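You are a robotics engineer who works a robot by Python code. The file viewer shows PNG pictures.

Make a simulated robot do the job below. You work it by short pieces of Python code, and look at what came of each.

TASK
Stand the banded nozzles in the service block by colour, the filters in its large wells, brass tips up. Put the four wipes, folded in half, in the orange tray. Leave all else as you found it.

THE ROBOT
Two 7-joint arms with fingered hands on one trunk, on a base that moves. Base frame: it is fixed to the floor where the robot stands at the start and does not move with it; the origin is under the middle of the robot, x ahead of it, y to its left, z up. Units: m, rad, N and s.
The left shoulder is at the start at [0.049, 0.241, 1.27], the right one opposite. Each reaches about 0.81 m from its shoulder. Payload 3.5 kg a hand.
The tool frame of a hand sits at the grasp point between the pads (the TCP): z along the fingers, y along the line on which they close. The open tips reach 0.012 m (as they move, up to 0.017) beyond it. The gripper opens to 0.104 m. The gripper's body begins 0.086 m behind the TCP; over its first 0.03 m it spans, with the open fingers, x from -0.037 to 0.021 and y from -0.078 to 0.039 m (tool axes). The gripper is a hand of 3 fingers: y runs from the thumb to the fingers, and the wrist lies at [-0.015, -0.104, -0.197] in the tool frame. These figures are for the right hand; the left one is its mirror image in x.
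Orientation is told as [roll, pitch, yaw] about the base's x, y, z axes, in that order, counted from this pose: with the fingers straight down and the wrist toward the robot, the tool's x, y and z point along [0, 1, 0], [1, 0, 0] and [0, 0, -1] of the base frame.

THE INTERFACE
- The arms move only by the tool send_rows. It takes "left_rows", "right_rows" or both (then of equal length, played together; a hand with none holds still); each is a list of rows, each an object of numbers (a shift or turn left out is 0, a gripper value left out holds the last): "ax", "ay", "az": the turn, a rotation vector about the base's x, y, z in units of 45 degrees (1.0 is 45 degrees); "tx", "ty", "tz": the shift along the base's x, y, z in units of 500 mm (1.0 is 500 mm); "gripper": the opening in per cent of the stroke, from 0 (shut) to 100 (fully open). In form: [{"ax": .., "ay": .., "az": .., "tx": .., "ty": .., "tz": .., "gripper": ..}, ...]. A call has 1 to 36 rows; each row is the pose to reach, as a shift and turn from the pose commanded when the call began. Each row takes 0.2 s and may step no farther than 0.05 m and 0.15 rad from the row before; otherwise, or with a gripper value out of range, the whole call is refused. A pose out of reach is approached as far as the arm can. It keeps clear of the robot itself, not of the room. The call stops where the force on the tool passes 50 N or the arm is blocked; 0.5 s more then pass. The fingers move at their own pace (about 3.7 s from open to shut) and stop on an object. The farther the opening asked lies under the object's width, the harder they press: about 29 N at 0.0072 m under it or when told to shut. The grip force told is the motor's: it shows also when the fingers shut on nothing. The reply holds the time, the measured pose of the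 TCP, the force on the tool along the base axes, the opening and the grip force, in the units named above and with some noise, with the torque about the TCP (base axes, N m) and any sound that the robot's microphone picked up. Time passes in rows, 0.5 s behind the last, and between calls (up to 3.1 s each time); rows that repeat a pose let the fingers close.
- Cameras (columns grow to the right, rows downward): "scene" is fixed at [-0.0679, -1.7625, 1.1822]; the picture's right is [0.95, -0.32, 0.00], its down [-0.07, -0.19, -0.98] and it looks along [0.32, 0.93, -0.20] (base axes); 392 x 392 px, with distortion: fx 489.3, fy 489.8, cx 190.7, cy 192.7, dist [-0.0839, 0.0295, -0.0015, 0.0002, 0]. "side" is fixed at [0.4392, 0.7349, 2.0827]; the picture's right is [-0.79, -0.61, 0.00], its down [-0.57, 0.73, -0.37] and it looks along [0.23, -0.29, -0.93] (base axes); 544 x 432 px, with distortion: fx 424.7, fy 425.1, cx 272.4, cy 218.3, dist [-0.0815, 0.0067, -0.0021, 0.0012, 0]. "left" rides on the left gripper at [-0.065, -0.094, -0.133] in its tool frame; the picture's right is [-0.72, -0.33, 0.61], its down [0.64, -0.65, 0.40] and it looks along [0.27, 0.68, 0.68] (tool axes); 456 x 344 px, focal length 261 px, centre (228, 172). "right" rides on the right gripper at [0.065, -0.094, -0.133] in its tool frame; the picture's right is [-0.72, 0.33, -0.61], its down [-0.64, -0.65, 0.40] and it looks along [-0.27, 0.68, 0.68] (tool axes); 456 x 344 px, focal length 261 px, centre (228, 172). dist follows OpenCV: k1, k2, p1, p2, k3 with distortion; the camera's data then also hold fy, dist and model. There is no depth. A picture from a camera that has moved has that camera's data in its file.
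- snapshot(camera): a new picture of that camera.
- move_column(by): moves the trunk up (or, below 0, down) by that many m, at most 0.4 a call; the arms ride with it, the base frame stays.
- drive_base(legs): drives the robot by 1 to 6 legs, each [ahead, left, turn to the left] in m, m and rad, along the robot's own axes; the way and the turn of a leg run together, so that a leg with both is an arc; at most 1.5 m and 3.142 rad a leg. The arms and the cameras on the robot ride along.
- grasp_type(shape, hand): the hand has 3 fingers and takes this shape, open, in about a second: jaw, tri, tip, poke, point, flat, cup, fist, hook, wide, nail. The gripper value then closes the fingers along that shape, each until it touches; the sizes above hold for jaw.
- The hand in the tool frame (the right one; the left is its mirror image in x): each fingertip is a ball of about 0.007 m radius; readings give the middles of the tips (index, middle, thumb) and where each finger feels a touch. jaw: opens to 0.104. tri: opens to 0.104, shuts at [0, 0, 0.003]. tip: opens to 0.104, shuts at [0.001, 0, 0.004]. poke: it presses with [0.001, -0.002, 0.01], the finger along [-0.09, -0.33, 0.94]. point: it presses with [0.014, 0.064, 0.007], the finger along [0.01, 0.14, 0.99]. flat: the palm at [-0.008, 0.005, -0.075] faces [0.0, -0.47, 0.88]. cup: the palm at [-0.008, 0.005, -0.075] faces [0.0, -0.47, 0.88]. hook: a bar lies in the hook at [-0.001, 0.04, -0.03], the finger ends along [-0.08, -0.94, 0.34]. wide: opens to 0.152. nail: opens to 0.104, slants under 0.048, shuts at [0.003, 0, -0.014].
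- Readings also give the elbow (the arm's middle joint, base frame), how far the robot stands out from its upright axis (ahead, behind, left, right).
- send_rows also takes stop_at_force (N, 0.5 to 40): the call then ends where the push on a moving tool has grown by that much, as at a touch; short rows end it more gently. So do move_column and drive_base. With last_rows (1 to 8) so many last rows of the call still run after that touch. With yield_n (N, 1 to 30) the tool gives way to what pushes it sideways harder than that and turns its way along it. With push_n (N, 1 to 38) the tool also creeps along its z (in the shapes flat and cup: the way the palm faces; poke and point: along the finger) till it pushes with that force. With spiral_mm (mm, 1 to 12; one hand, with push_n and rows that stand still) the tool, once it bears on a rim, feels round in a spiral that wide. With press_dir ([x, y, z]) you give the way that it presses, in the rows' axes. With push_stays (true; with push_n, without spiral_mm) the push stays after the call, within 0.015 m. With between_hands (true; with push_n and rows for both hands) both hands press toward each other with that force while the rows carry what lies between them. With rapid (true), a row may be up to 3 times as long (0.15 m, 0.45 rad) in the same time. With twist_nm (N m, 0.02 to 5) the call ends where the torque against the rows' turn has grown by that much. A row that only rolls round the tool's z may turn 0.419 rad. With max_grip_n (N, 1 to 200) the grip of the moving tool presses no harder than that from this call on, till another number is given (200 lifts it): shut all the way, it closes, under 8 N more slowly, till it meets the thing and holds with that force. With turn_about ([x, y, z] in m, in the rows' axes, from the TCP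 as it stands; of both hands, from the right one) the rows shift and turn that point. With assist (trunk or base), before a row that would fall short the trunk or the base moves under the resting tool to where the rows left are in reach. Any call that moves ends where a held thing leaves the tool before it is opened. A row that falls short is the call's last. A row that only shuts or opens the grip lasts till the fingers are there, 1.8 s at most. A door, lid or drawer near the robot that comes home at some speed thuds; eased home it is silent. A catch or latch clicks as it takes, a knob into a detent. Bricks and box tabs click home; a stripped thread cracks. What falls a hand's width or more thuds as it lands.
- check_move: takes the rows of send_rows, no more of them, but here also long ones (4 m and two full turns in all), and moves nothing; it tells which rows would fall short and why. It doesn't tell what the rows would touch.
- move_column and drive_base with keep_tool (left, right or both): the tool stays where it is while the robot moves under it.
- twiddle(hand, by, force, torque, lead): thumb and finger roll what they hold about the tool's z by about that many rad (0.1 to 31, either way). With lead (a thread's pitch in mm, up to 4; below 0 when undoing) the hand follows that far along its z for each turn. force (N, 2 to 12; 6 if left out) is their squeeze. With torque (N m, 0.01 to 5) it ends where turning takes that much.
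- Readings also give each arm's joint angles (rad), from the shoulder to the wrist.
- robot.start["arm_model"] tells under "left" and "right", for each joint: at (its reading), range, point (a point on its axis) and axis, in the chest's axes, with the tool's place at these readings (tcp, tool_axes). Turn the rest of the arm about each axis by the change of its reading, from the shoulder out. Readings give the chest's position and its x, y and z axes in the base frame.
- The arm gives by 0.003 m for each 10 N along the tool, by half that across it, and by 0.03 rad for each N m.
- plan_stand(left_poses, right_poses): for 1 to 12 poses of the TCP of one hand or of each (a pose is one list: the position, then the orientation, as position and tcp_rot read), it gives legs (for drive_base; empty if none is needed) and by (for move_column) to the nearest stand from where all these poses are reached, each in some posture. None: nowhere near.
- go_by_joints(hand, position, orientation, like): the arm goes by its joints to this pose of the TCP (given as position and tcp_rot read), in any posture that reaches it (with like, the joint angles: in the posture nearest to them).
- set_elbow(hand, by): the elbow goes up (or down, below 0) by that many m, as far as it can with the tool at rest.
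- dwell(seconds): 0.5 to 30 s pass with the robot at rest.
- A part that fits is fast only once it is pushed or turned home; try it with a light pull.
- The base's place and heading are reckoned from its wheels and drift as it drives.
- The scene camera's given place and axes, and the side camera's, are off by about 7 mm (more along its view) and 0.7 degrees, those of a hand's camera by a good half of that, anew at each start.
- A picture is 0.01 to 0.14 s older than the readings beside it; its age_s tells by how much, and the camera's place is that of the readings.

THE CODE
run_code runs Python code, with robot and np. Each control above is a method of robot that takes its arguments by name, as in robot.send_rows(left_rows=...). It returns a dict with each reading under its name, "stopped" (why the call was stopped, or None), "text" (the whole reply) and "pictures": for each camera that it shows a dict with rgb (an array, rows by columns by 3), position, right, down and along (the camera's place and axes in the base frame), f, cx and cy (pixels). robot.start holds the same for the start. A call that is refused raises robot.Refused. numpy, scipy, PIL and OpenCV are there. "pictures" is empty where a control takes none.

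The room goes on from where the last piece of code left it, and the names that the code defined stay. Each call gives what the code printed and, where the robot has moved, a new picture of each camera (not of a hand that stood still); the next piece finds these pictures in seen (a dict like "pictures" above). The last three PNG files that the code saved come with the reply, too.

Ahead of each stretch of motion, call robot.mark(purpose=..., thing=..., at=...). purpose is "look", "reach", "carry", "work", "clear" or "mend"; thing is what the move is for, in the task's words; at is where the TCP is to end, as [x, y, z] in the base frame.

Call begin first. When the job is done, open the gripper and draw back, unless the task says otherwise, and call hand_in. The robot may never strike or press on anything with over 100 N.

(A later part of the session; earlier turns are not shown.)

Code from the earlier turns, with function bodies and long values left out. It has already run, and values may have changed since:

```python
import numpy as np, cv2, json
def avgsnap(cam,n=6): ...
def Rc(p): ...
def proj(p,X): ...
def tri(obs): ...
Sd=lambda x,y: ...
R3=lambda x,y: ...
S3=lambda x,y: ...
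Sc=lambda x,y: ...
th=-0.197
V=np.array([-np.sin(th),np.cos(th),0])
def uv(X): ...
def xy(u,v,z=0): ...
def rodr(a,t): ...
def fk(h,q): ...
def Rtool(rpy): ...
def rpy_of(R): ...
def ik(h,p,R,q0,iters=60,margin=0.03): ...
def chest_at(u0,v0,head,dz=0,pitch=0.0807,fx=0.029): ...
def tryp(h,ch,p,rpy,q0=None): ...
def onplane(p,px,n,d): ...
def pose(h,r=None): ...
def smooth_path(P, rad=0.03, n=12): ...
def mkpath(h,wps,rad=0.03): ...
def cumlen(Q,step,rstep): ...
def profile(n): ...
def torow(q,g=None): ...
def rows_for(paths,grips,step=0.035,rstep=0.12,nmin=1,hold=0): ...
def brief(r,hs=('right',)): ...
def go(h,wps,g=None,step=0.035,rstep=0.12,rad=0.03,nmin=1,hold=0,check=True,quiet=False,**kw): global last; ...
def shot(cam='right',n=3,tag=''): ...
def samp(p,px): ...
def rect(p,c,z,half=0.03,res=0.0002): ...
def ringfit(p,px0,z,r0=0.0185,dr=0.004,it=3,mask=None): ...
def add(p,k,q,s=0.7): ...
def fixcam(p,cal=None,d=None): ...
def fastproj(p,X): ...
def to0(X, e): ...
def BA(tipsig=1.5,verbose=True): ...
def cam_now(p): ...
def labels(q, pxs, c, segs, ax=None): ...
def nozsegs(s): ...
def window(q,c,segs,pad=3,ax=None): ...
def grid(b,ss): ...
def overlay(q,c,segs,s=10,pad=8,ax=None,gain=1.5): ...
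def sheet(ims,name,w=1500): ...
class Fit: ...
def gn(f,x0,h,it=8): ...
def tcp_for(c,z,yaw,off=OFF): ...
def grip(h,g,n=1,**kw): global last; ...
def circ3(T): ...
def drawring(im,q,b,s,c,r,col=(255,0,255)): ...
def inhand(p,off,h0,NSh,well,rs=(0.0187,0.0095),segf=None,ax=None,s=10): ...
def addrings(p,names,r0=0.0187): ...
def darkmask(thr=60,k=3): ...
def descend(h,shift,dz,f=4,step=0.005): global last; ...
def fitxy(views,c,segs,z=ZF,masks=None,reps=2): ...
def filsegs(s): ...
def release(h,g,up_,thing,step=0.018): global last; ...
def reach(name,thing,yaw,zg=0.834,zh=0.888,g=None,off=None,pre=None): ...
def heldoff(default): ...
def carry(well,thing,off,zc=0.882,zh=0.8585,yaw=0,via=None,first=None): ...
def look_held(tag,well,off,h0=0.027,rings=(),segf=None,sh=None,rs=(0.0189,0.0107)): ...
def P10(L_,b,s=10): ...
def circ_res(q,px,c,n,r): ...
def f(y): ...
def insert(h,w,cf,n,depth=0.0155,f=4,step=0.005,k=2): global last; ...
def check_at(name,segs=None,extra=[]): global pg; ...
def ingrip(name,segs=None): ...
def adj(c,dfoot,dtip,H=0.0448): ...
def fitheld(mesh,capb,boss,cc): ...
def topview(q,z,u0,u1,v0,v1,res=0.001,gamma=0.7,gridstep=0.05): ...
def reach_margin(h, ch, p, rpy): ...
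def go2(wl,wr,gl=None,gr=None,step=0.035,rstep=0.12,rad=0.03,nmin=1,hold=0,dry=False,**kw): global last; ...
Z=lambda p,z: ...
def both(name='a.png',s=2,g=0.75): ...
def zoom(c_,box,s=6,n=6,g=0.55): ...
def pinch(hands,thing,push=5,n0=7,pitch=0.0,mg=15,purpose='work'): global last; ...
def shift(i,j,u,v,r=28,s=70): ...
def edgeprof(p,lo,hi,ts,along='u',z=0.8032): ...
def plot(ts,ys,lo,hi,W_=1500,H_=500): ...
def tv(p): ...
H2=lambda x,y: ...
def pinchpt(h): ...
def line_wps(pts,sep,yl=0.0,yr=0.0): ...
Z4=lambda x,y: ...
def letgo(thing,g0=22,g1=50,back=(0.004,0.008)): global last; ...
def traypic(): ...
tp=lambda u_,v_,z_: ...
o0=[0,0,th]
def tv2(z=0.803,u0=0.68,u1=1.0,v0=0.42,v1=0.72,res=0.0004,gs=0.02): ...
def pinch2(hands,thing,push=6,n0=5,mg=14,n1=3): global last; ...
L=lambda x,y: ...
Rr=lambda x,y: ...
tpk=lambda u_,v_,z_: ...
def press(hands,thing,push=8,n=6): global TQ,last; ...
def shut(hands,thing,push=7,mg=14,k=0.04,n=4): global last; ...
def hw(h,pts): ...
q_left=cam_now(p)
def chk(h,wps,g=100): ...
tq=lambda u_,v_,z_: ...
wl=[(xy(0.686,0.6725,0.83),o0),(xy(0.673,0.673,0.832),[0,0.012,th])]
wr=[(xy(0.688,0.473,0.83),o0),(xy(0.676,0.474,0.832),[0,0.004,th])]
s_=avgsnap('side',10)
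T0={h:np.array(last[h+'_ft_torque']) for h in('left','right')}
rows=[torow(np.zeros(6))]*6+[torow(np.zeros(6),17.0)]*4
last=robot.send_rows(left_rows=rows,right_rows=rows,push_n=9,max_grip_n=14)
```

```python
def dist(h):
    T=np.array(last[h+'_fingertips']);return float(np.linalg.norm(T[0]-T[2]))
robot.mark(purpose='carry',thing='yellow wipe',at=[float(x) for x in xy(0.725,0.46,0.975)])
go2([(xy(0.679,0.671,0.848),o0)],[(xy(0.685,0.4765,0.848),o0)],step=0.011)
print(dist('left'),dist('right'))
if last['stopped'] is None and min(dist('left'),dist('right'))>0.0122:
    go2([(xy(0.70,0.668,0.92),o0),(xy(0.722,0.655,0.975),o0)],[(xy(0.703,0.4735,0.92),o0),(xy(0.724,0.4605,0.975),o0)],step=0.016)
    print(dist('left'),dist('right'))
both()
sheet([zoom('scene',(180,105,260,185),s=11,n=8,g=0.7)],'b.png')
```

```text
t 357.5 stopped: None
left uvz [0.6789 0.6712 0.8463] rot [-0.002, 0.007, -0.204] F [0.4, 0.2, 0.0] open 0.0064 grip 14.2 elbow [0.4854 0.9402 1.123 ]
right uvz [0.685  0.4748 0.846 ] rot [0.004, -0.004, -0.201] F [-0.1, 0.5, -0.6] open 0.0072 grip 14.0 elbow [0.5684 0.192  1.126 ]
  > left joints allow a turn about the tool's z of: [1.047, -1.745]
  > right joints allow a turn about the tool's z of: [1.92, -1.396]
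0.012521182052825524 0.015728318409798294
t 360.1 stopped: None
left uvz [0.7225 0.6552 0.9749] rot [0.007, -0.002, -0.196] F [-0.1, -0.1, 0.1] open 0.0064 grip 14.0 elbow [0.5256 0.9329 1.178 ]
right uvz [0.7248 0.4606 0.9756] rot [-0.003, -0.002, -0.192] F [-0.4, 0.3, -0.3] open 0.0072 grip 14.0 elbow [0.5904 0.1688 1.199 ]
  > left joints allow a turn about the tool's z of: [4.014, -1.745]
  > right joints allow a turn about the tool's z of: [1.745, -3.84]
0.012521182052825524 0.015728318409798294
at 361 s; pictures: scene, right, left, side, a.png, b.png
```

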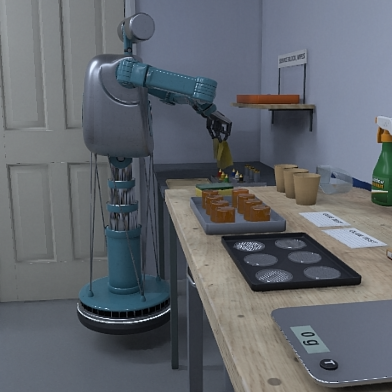

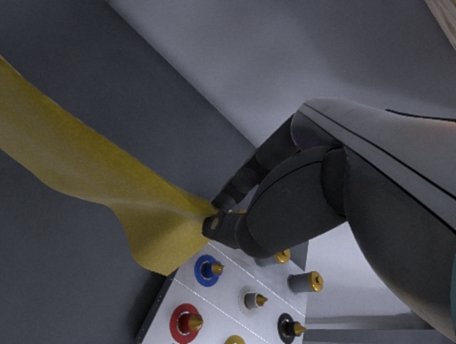

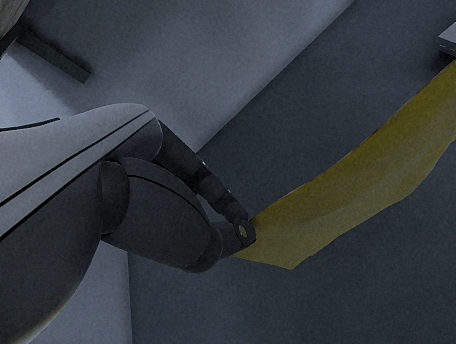

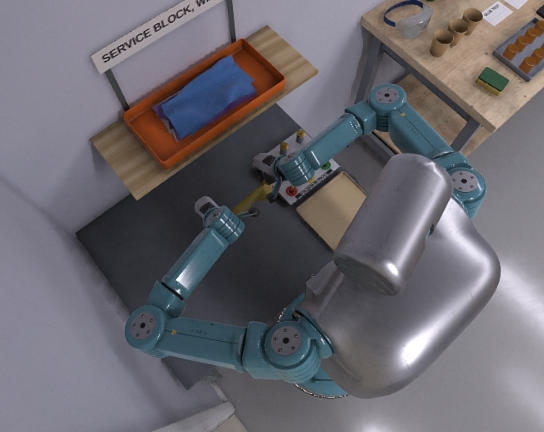

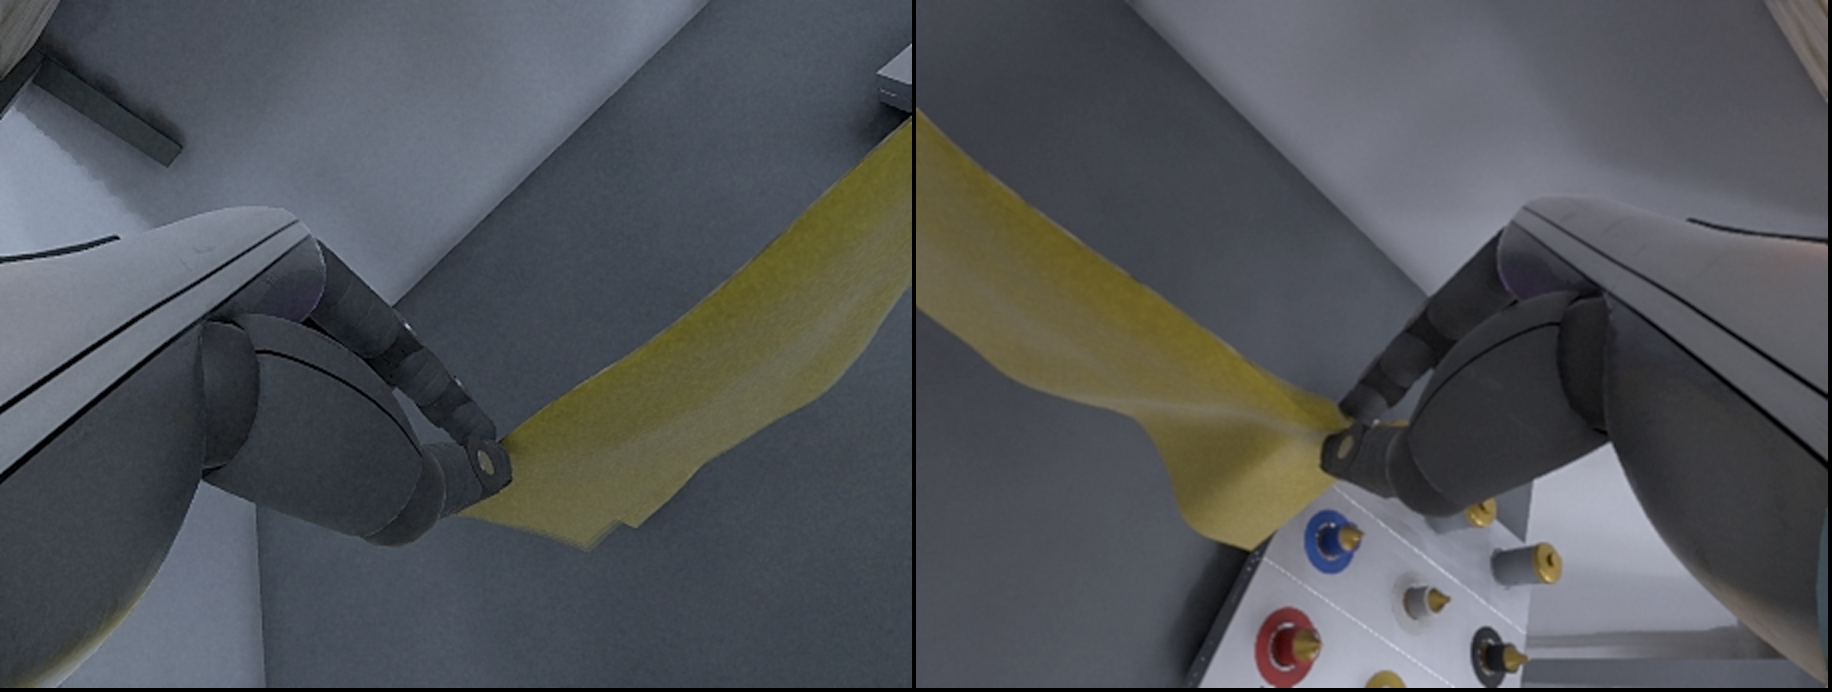

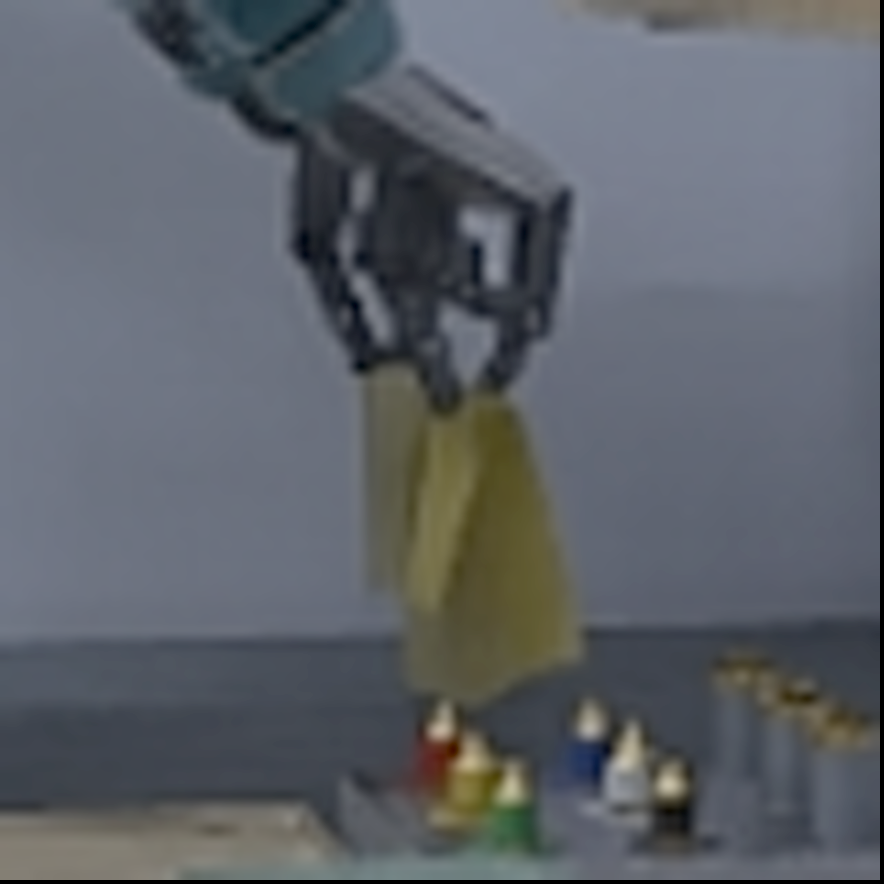

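```python
a=seen['left']['rgb'].astype(float); b=robot.snapshot(camera='left')['pictures']['left']['rgb'].astype(float)
d=np.abs(cv2.GaussianBlur(a,(0,0),2)-cv2.GaussianBlur(b,(0,0),2))[60:270,255:456].mean(); print('diff',d)
if d<4:
    PP={h:pinchpt(h) for h in('left','right')}
    sep=0.197
    wl,wr=line_wps([(0.728,0.552,1.07,-0.12),(0.74,0.485,1.33,-0.4),(0.868,0.472,1.33,-0.4)],sep)
    robot.mark(purpose='carry',thing='yellow wipe',at=[float(x) for x in wr[-1][0]])
    go2(wl,wr,step=0.03,rad=0.055)
    print(dist('left'),dist('right'))
both()
sheet([zoom('scene',(205,30,305,125),s=9,n=6,g=0.8)],'b.png')
```

```text
diff 1.5321903077853494
t 365.2 stopped: None
left uvz [0.8667 0.5708 1.3322] rot [-0.003, -0.4, -0.192] F [1.8, 1.2, 0.4] open 0.0064 grip 14.2 elbow [0.5861 0.8186 1.36  ]
right uvz [0.8685 0.3734 1.3321] rot [-0.002, -0.398, -0.194] F [-0.7, 0.7, -0.8] open 0.0072 grip 14.3 elbow [0.5733 0.1369 1.354 ]
  > left joints allow a turn about the tool's z of: [1.745, -1.396]
  > right joints allow a turn about the tool's z of: [1.571, -1.745]
0.012521182052825524 0.016115210206509873
at 366 s; pictures: scene, right, left, side, a.png, b.png
```

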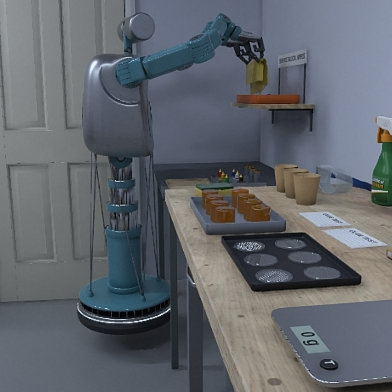

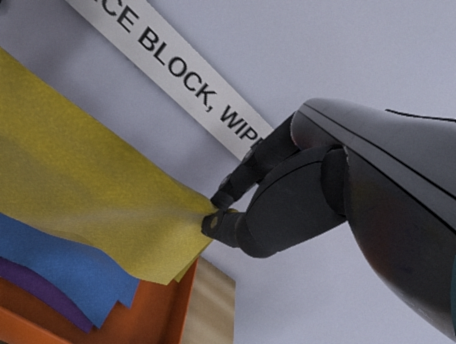

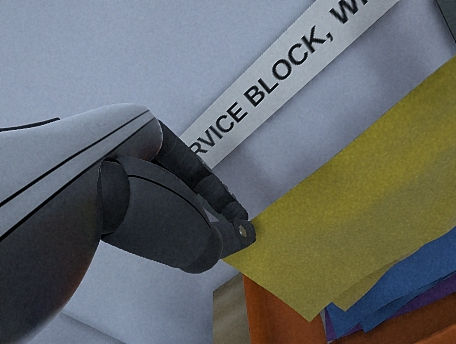

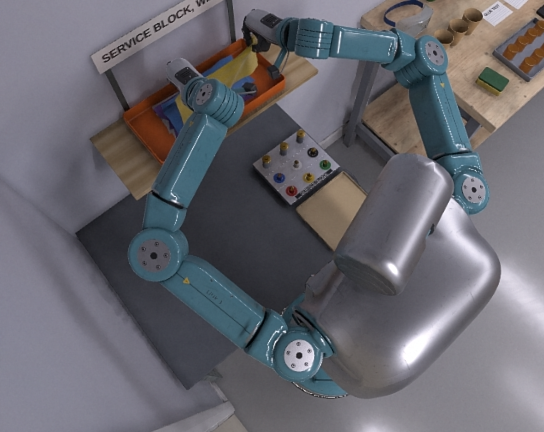

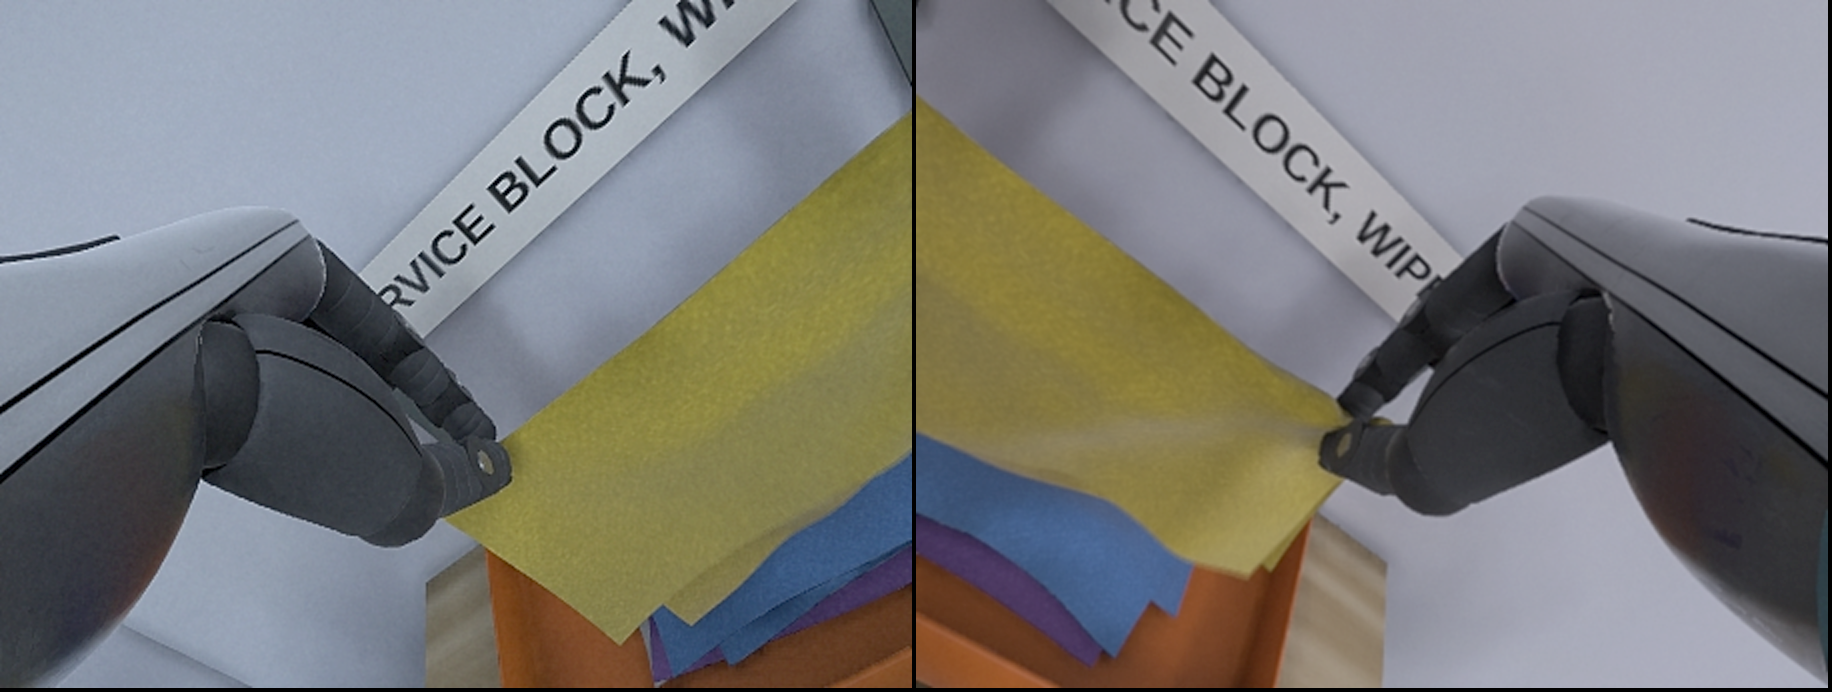

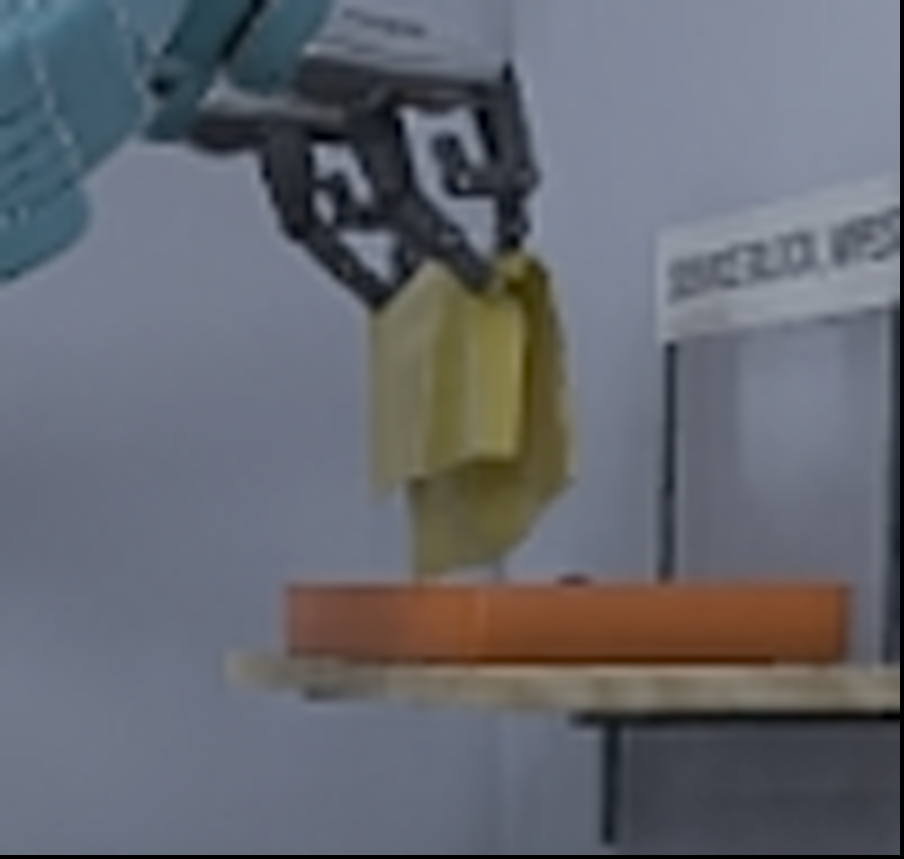

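```python
ps=avgsnap('scene',4); ps['cam']='scene'; ps['ep']=0
try: qs=cam_now(ps)
except Exception as e: print('err',e); qs=ps
for h in ['left','right']:
    p=shot(h,3); p['ep']=1; p['cam']=h
    globals()['q_'+h]=cam_now(p)
S=lambda x,y:np.array([205+x/9-0.45,30+y/9-0.45])
for h in ('left','right'):
    print(h,'pinch in scene zoom',(proj(qs,pose(h)[0]+pose(h)[1]@PP[h])[0]-[205,30]+0.45)*9)
for nm,q,px,sp in [('L near',q_left,(311,321.5),(378,495)),('L far',q_left,(345,313),(420,578)),('R near',q_right,(166,289),(518,460)),('R far',q_right,(177.5,286),(572,482))]:
    X,e=tri([(q,np.array(px)),(qs,S(*sp))]); print(nm,uv(X),e)
sheet([zoom('left',(215,170,456,344),s=4,n=4,g=0.6),zoom('right',(0,170,230,344),s=4,n=4,g=0.6)],'a.png',2000)
sheet([zoom('scene',(235,50,280,105),s=16,n=10,g=0.8)],'b.png')
```

```text
left pinch in scene zoom [401.1025 271.8188]
right pinch in scene zoom [501.9972 247.5953]
L near [0.8642 0.5961 1.2155] [array([0.1, 0.4]), array([ 0.1, -0. ])]
L far [0.8839 0.5798 1.172 ] [array([0.1, 0.2]), array([ 0., -0.])]
R near [0.8746 0.3485 1.2317] [array([-4. ,  4.2]), array([ 0.8, -0.7])]
R far [0.8955 0.3316 1.2205] [array([-2.5,  2.6]), array([ 0.5, -0.5])]
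at 366 s; pictures: a.png, b.png
```

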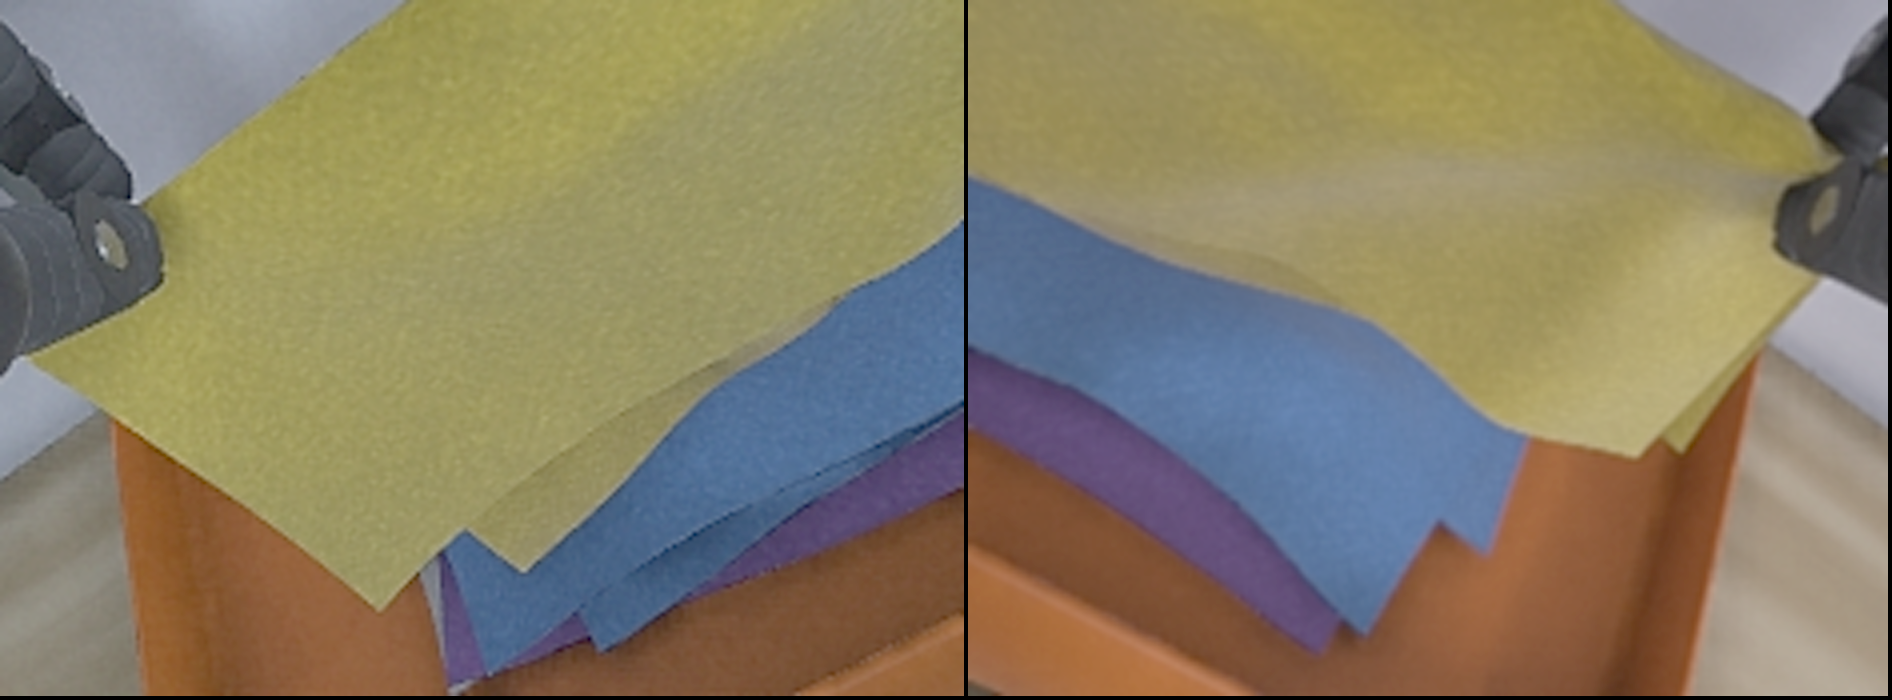

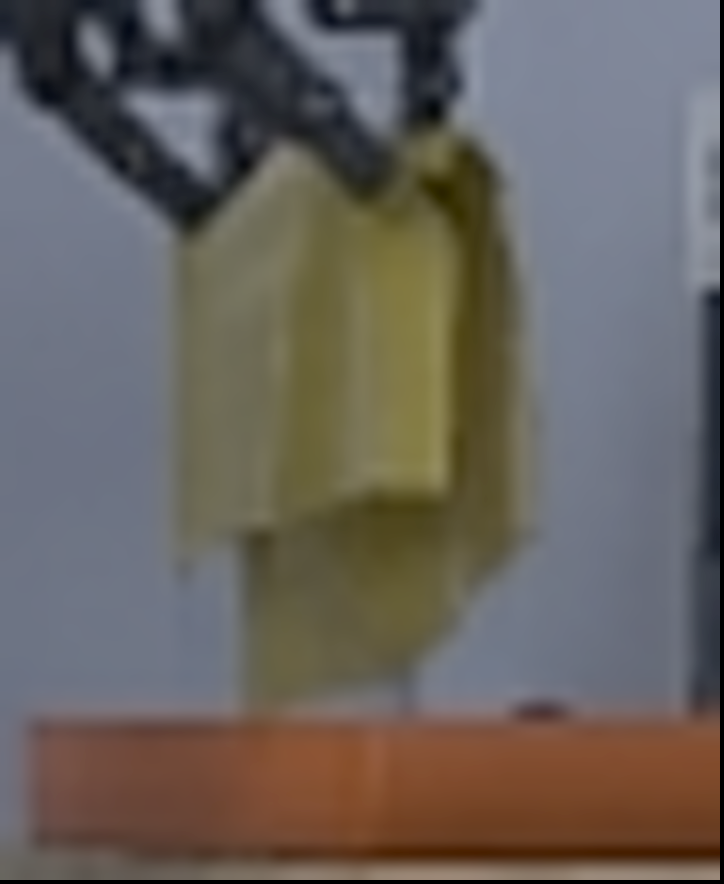

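```python
def hw(h,pts):
    out=[]
    for u_,v_,z_,pit in pts:
        R=rodr(V,pit)@Rtool([0,0,th]); out.append((xy(u_,v_,z_)-R@PP[h],R))
    return out
wl=hw('left',[(0.858,0.573,1.303,-0.38),(0.886,0.571,1.276,-0.36),(0.879,0.568,1.259,-0.35)])
wr=hw('right',[(0.857,0.376,1.295,-0.38),(0.861,0.374,1.262,-0.36),(0.873,0.371,1.246,-0.35)])
robot.mark(purpose='carry',thing='yellow wipe',at=[float(x) for x in wr[-1][0]])
go2(wl,wr,step=0.011,rad=0.008)
print(dist('left'),dist('right'))
sheet([zoom('left',(215,120,456,344),s=4,n=4,g=0.6),zoom('right',(0,120,230,344),s=4,n=4,g=0.6)],'a.png',2000)
sheet([zoom('scene',(235,50,280,105),s=16,n=8,g=0.8)],'b.png')
```

```text
t 368.9 stopped: None
left uvz [0.8781 0.5693 1.2617] rot [0.003, -0.356, -0.201] F [2.0, 0.2, 0.5] open 0.0064 grip 14.2 elbow [0.5944 0.8233 1.323 ]
right uvz [0.873  0.3701 1.249 ] rot [0.007, -0.349, -0.204] F [-0.5, 1.2, -0.6] open 0.0072 grip 13.9 elbow [0.576  0.1231 1.314 ]
  > left joints allow a turn about the tool's z of: [1.745, -1.396]
  > right joints allow a turn about the tool's z of: [1.92, -1.92]
0.012521182052825524 0.016115210206509873
at 369 s; pictures: scene, right, left, side, a.png, b.png
```

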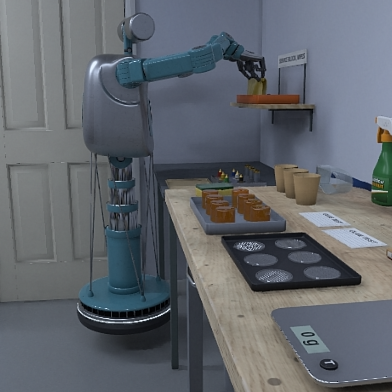

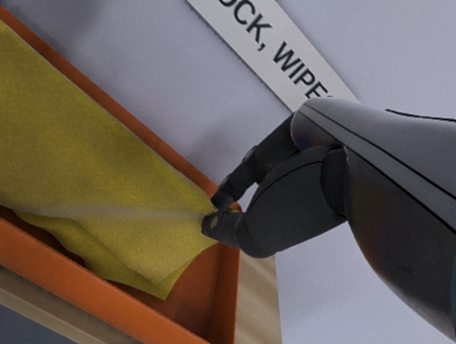

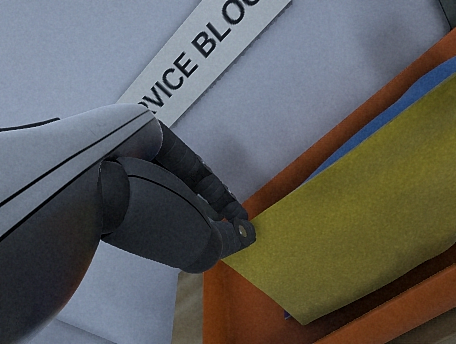

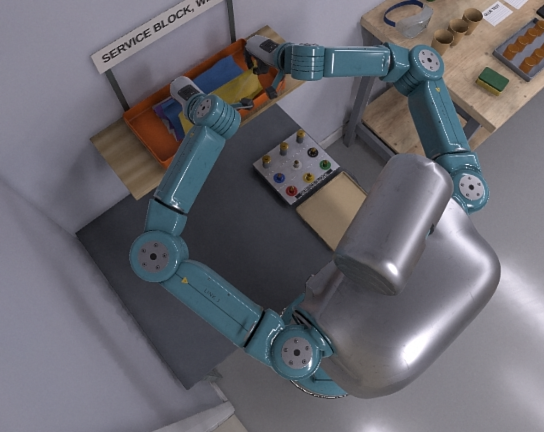

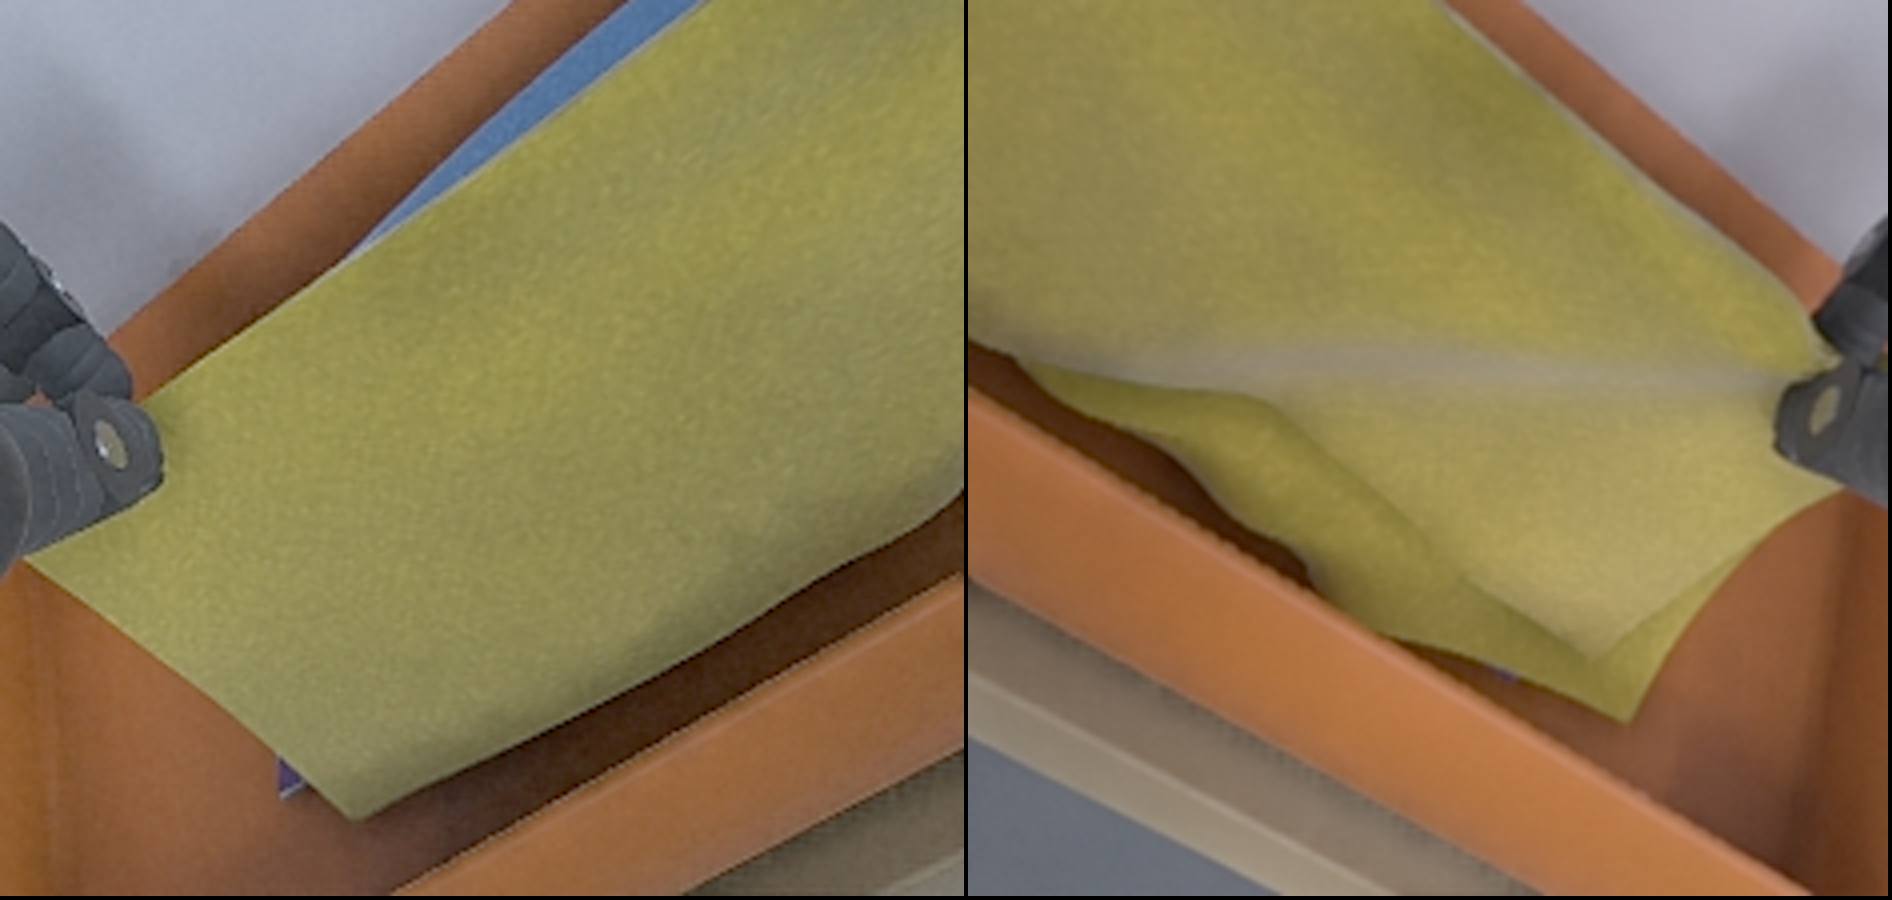

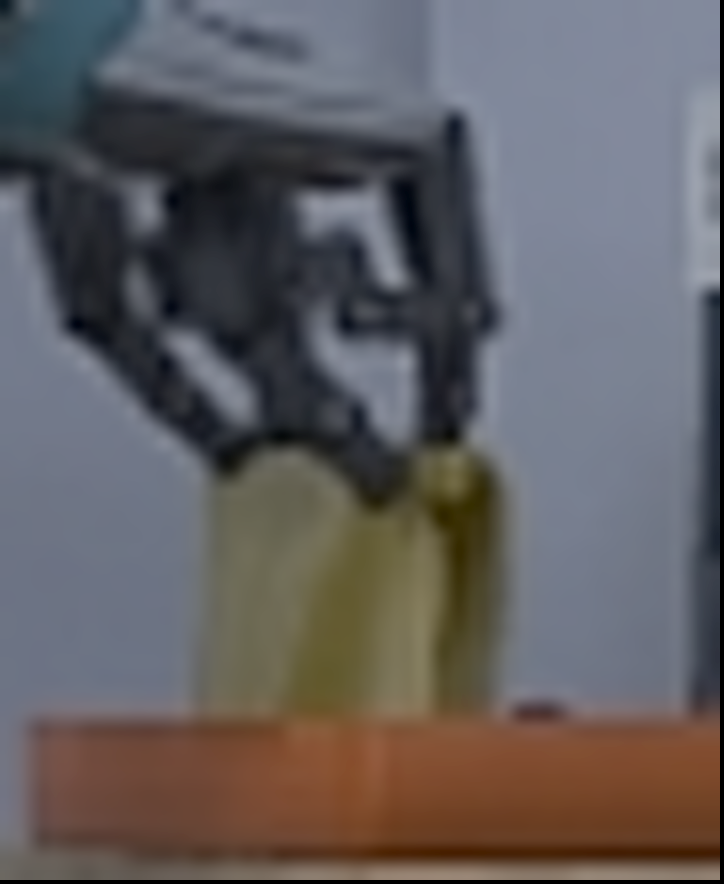

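```python
wl=hw('left',[(0.885,0.568,1.252,-0.35),(0.93,0.569,1.22,-0.32),(0.979,0.570,1.19,-0.27)])
wr=hw('right',[(0.88,0.371,1.241,-0.35),(0.925,0.371,1.21,-0.32),(0.973,0.371,1.182,-0.27)])
robot.mark(purpose='carry',thing='yellow wipe',at=[float(x) for x in wr[-1][0]])
go2(wl,wr,step=0.014,rad=0.012)
both()
s_=avgsnap('side',6); s_['cam']='side'; s_['ep']=0
sheet([topview(cam_now(s_),1.157,0.8,1.06,0.26,0.72,0.0004,gamma=0.8)],'b.png')
```

```text
t 371.9 stopped: None
left uvz [0.978  0.571  1.1924] rot [-0.004, -0.272, -0.197] F [1.3, 0.3, 0.5] open 0.0064 grip 14.0 elbow [0.6081 0.7546 1.294 ]
right uvz [0.9742 0.3708 1.1854] rot [-0.002, -0.274, -0.194] F [-0.1, 0.8, -0.6] open 0.0072 grip 13.8 elbow [0.6041 0.1869 1.291 ]
  > left joints allow a turn about the tool's z of: [0.873, -0.524]
  > right joints allow a turn about the tool's z of: [0.873, -1.047]
at 372 s; pictures: scene, right, left, side, a.png, b.png
```

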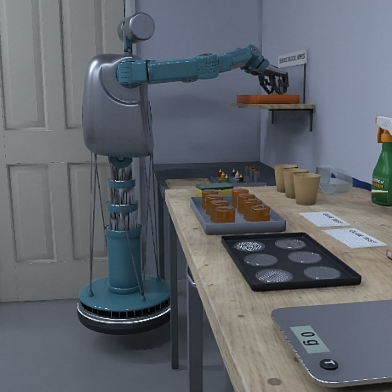

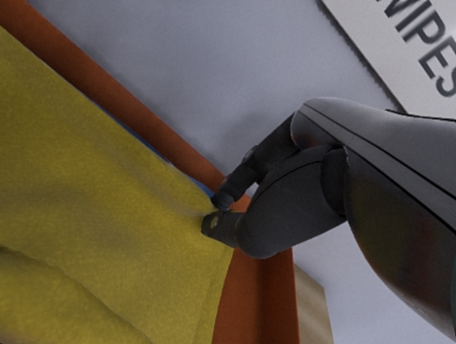

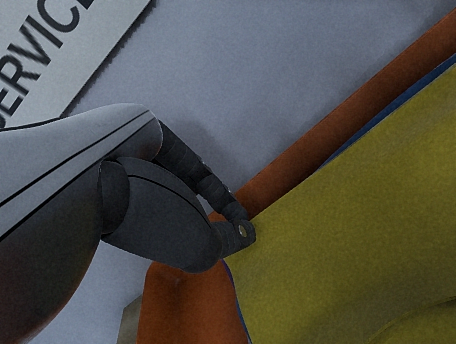

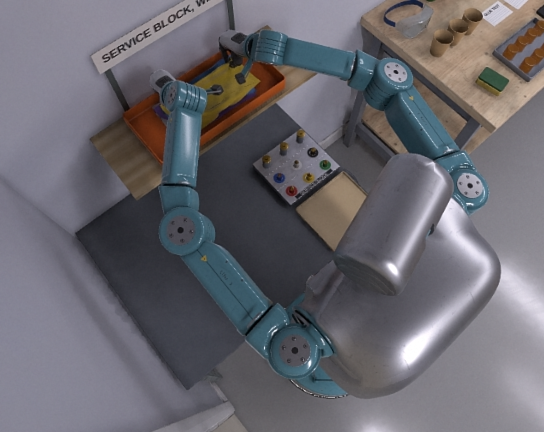

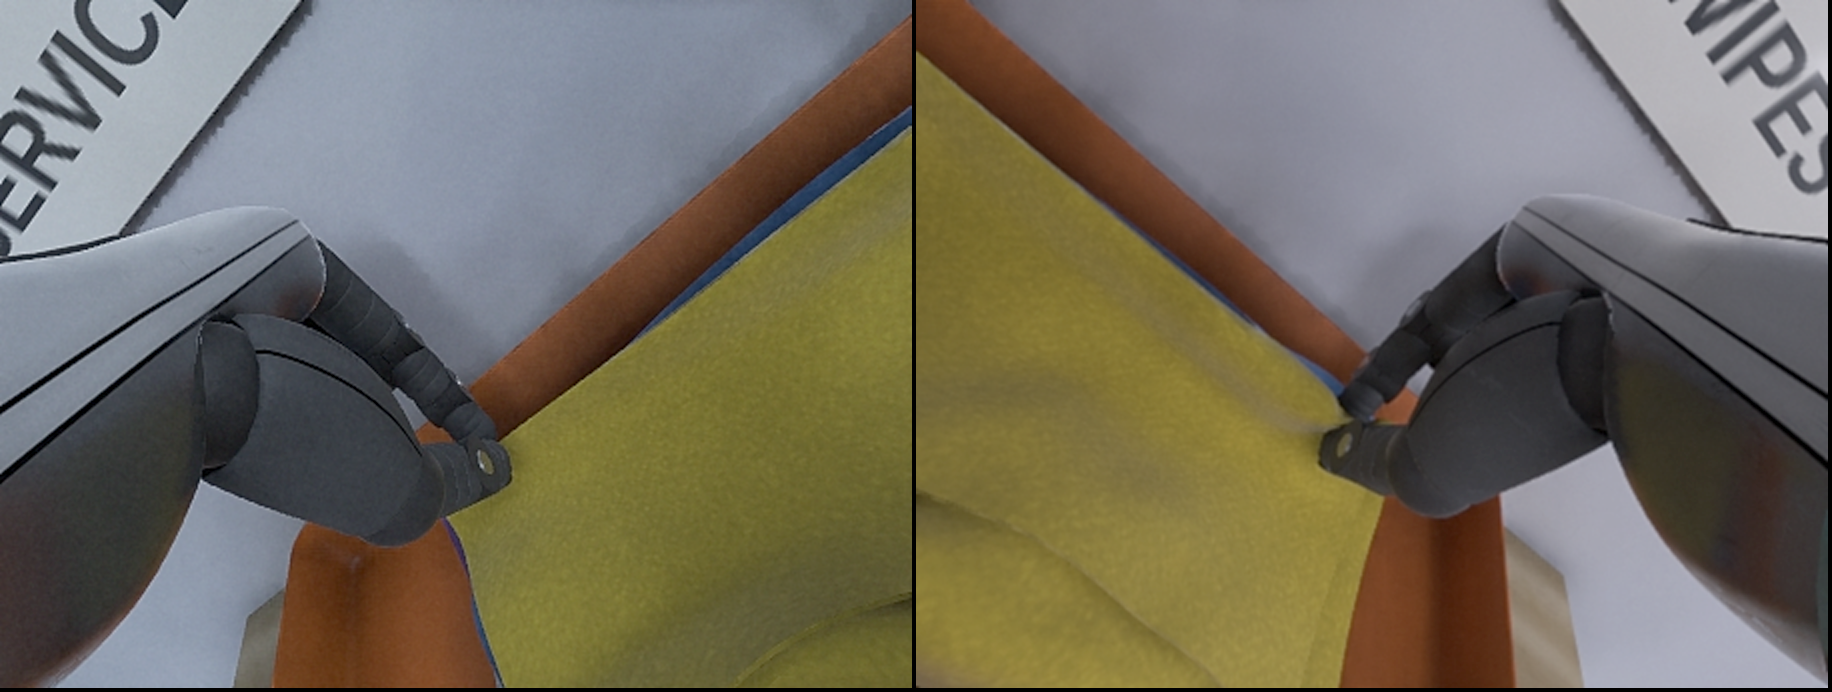

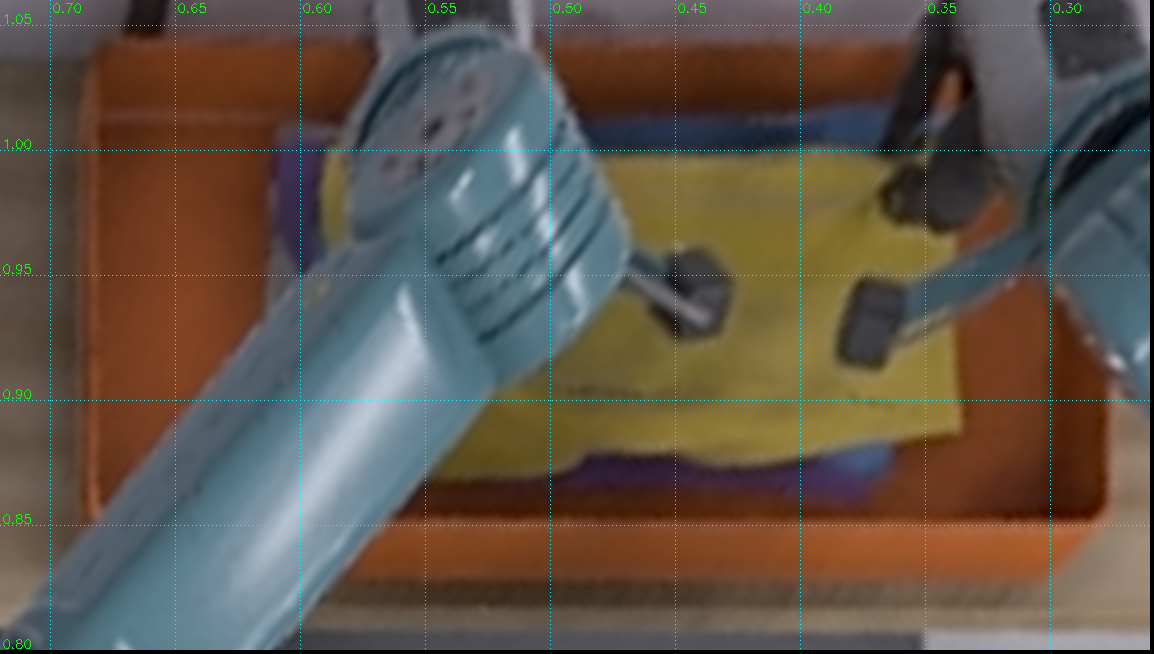

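```python
wl=hw('left',[(0.966,0.570,1.187,-0.27)])
wr=hw('right',[(0.962,0.371,1.174,-0.27)])
robot.mark(purpose='carry',thing='yellow wipe',at=[float(x) for x in wr[-1][0]])
go2(wl,wr,step=0.006)
letgo('yellow wipe',back=(0.003,0.003))
traypic()
```

```text
t 373.0 stopped: None
left uvz [0.9656 0.5704 1.1901] rot [-0.002, -0.267, -0.197] F [1.9, 0.7, -0.1] open 0.0064 grip 13.6 elbow [0.6079 0.7658 1.291 ]
right uvz [0.9636 0.3707 1.1767] rot [0.0, -0.267, -0.195] F [-0.3, 0.7, -0.6] open 0.0072 grip 13.8 elbow [0.602  0.1772 1.286 ]
  > left joints allow a turn about the tool's z of: [0.873, -0.698]
  > right joints allow a turn about the tool's z of: [1.047, -1.047]
t 376.2 stopped: None
left uvz [0.7559 0.5711 1.2602] rot [-0.002, -0.267, -0.197] F [2.1, 0.9, 0.1] open 0.0508 grip 0.1 elbow [0.5838 0.8507 1.333 ]
right uvz [0.7533 0.3705 1.2465] rot [0.0, -0.269, -0.195] F [0.2, 0.8, 0.0] open 0.0513 grip 0.1 elbow [0.5548 0.0914 1.326 ]
  > left joints allow a turn about the tool's z of: [2.967, -2.269]
  > right joints allow a turn about the tool's z of: [2.269, -3.84]
at 376 s; pictures: scene, right, left, side, a.png, b.png
```

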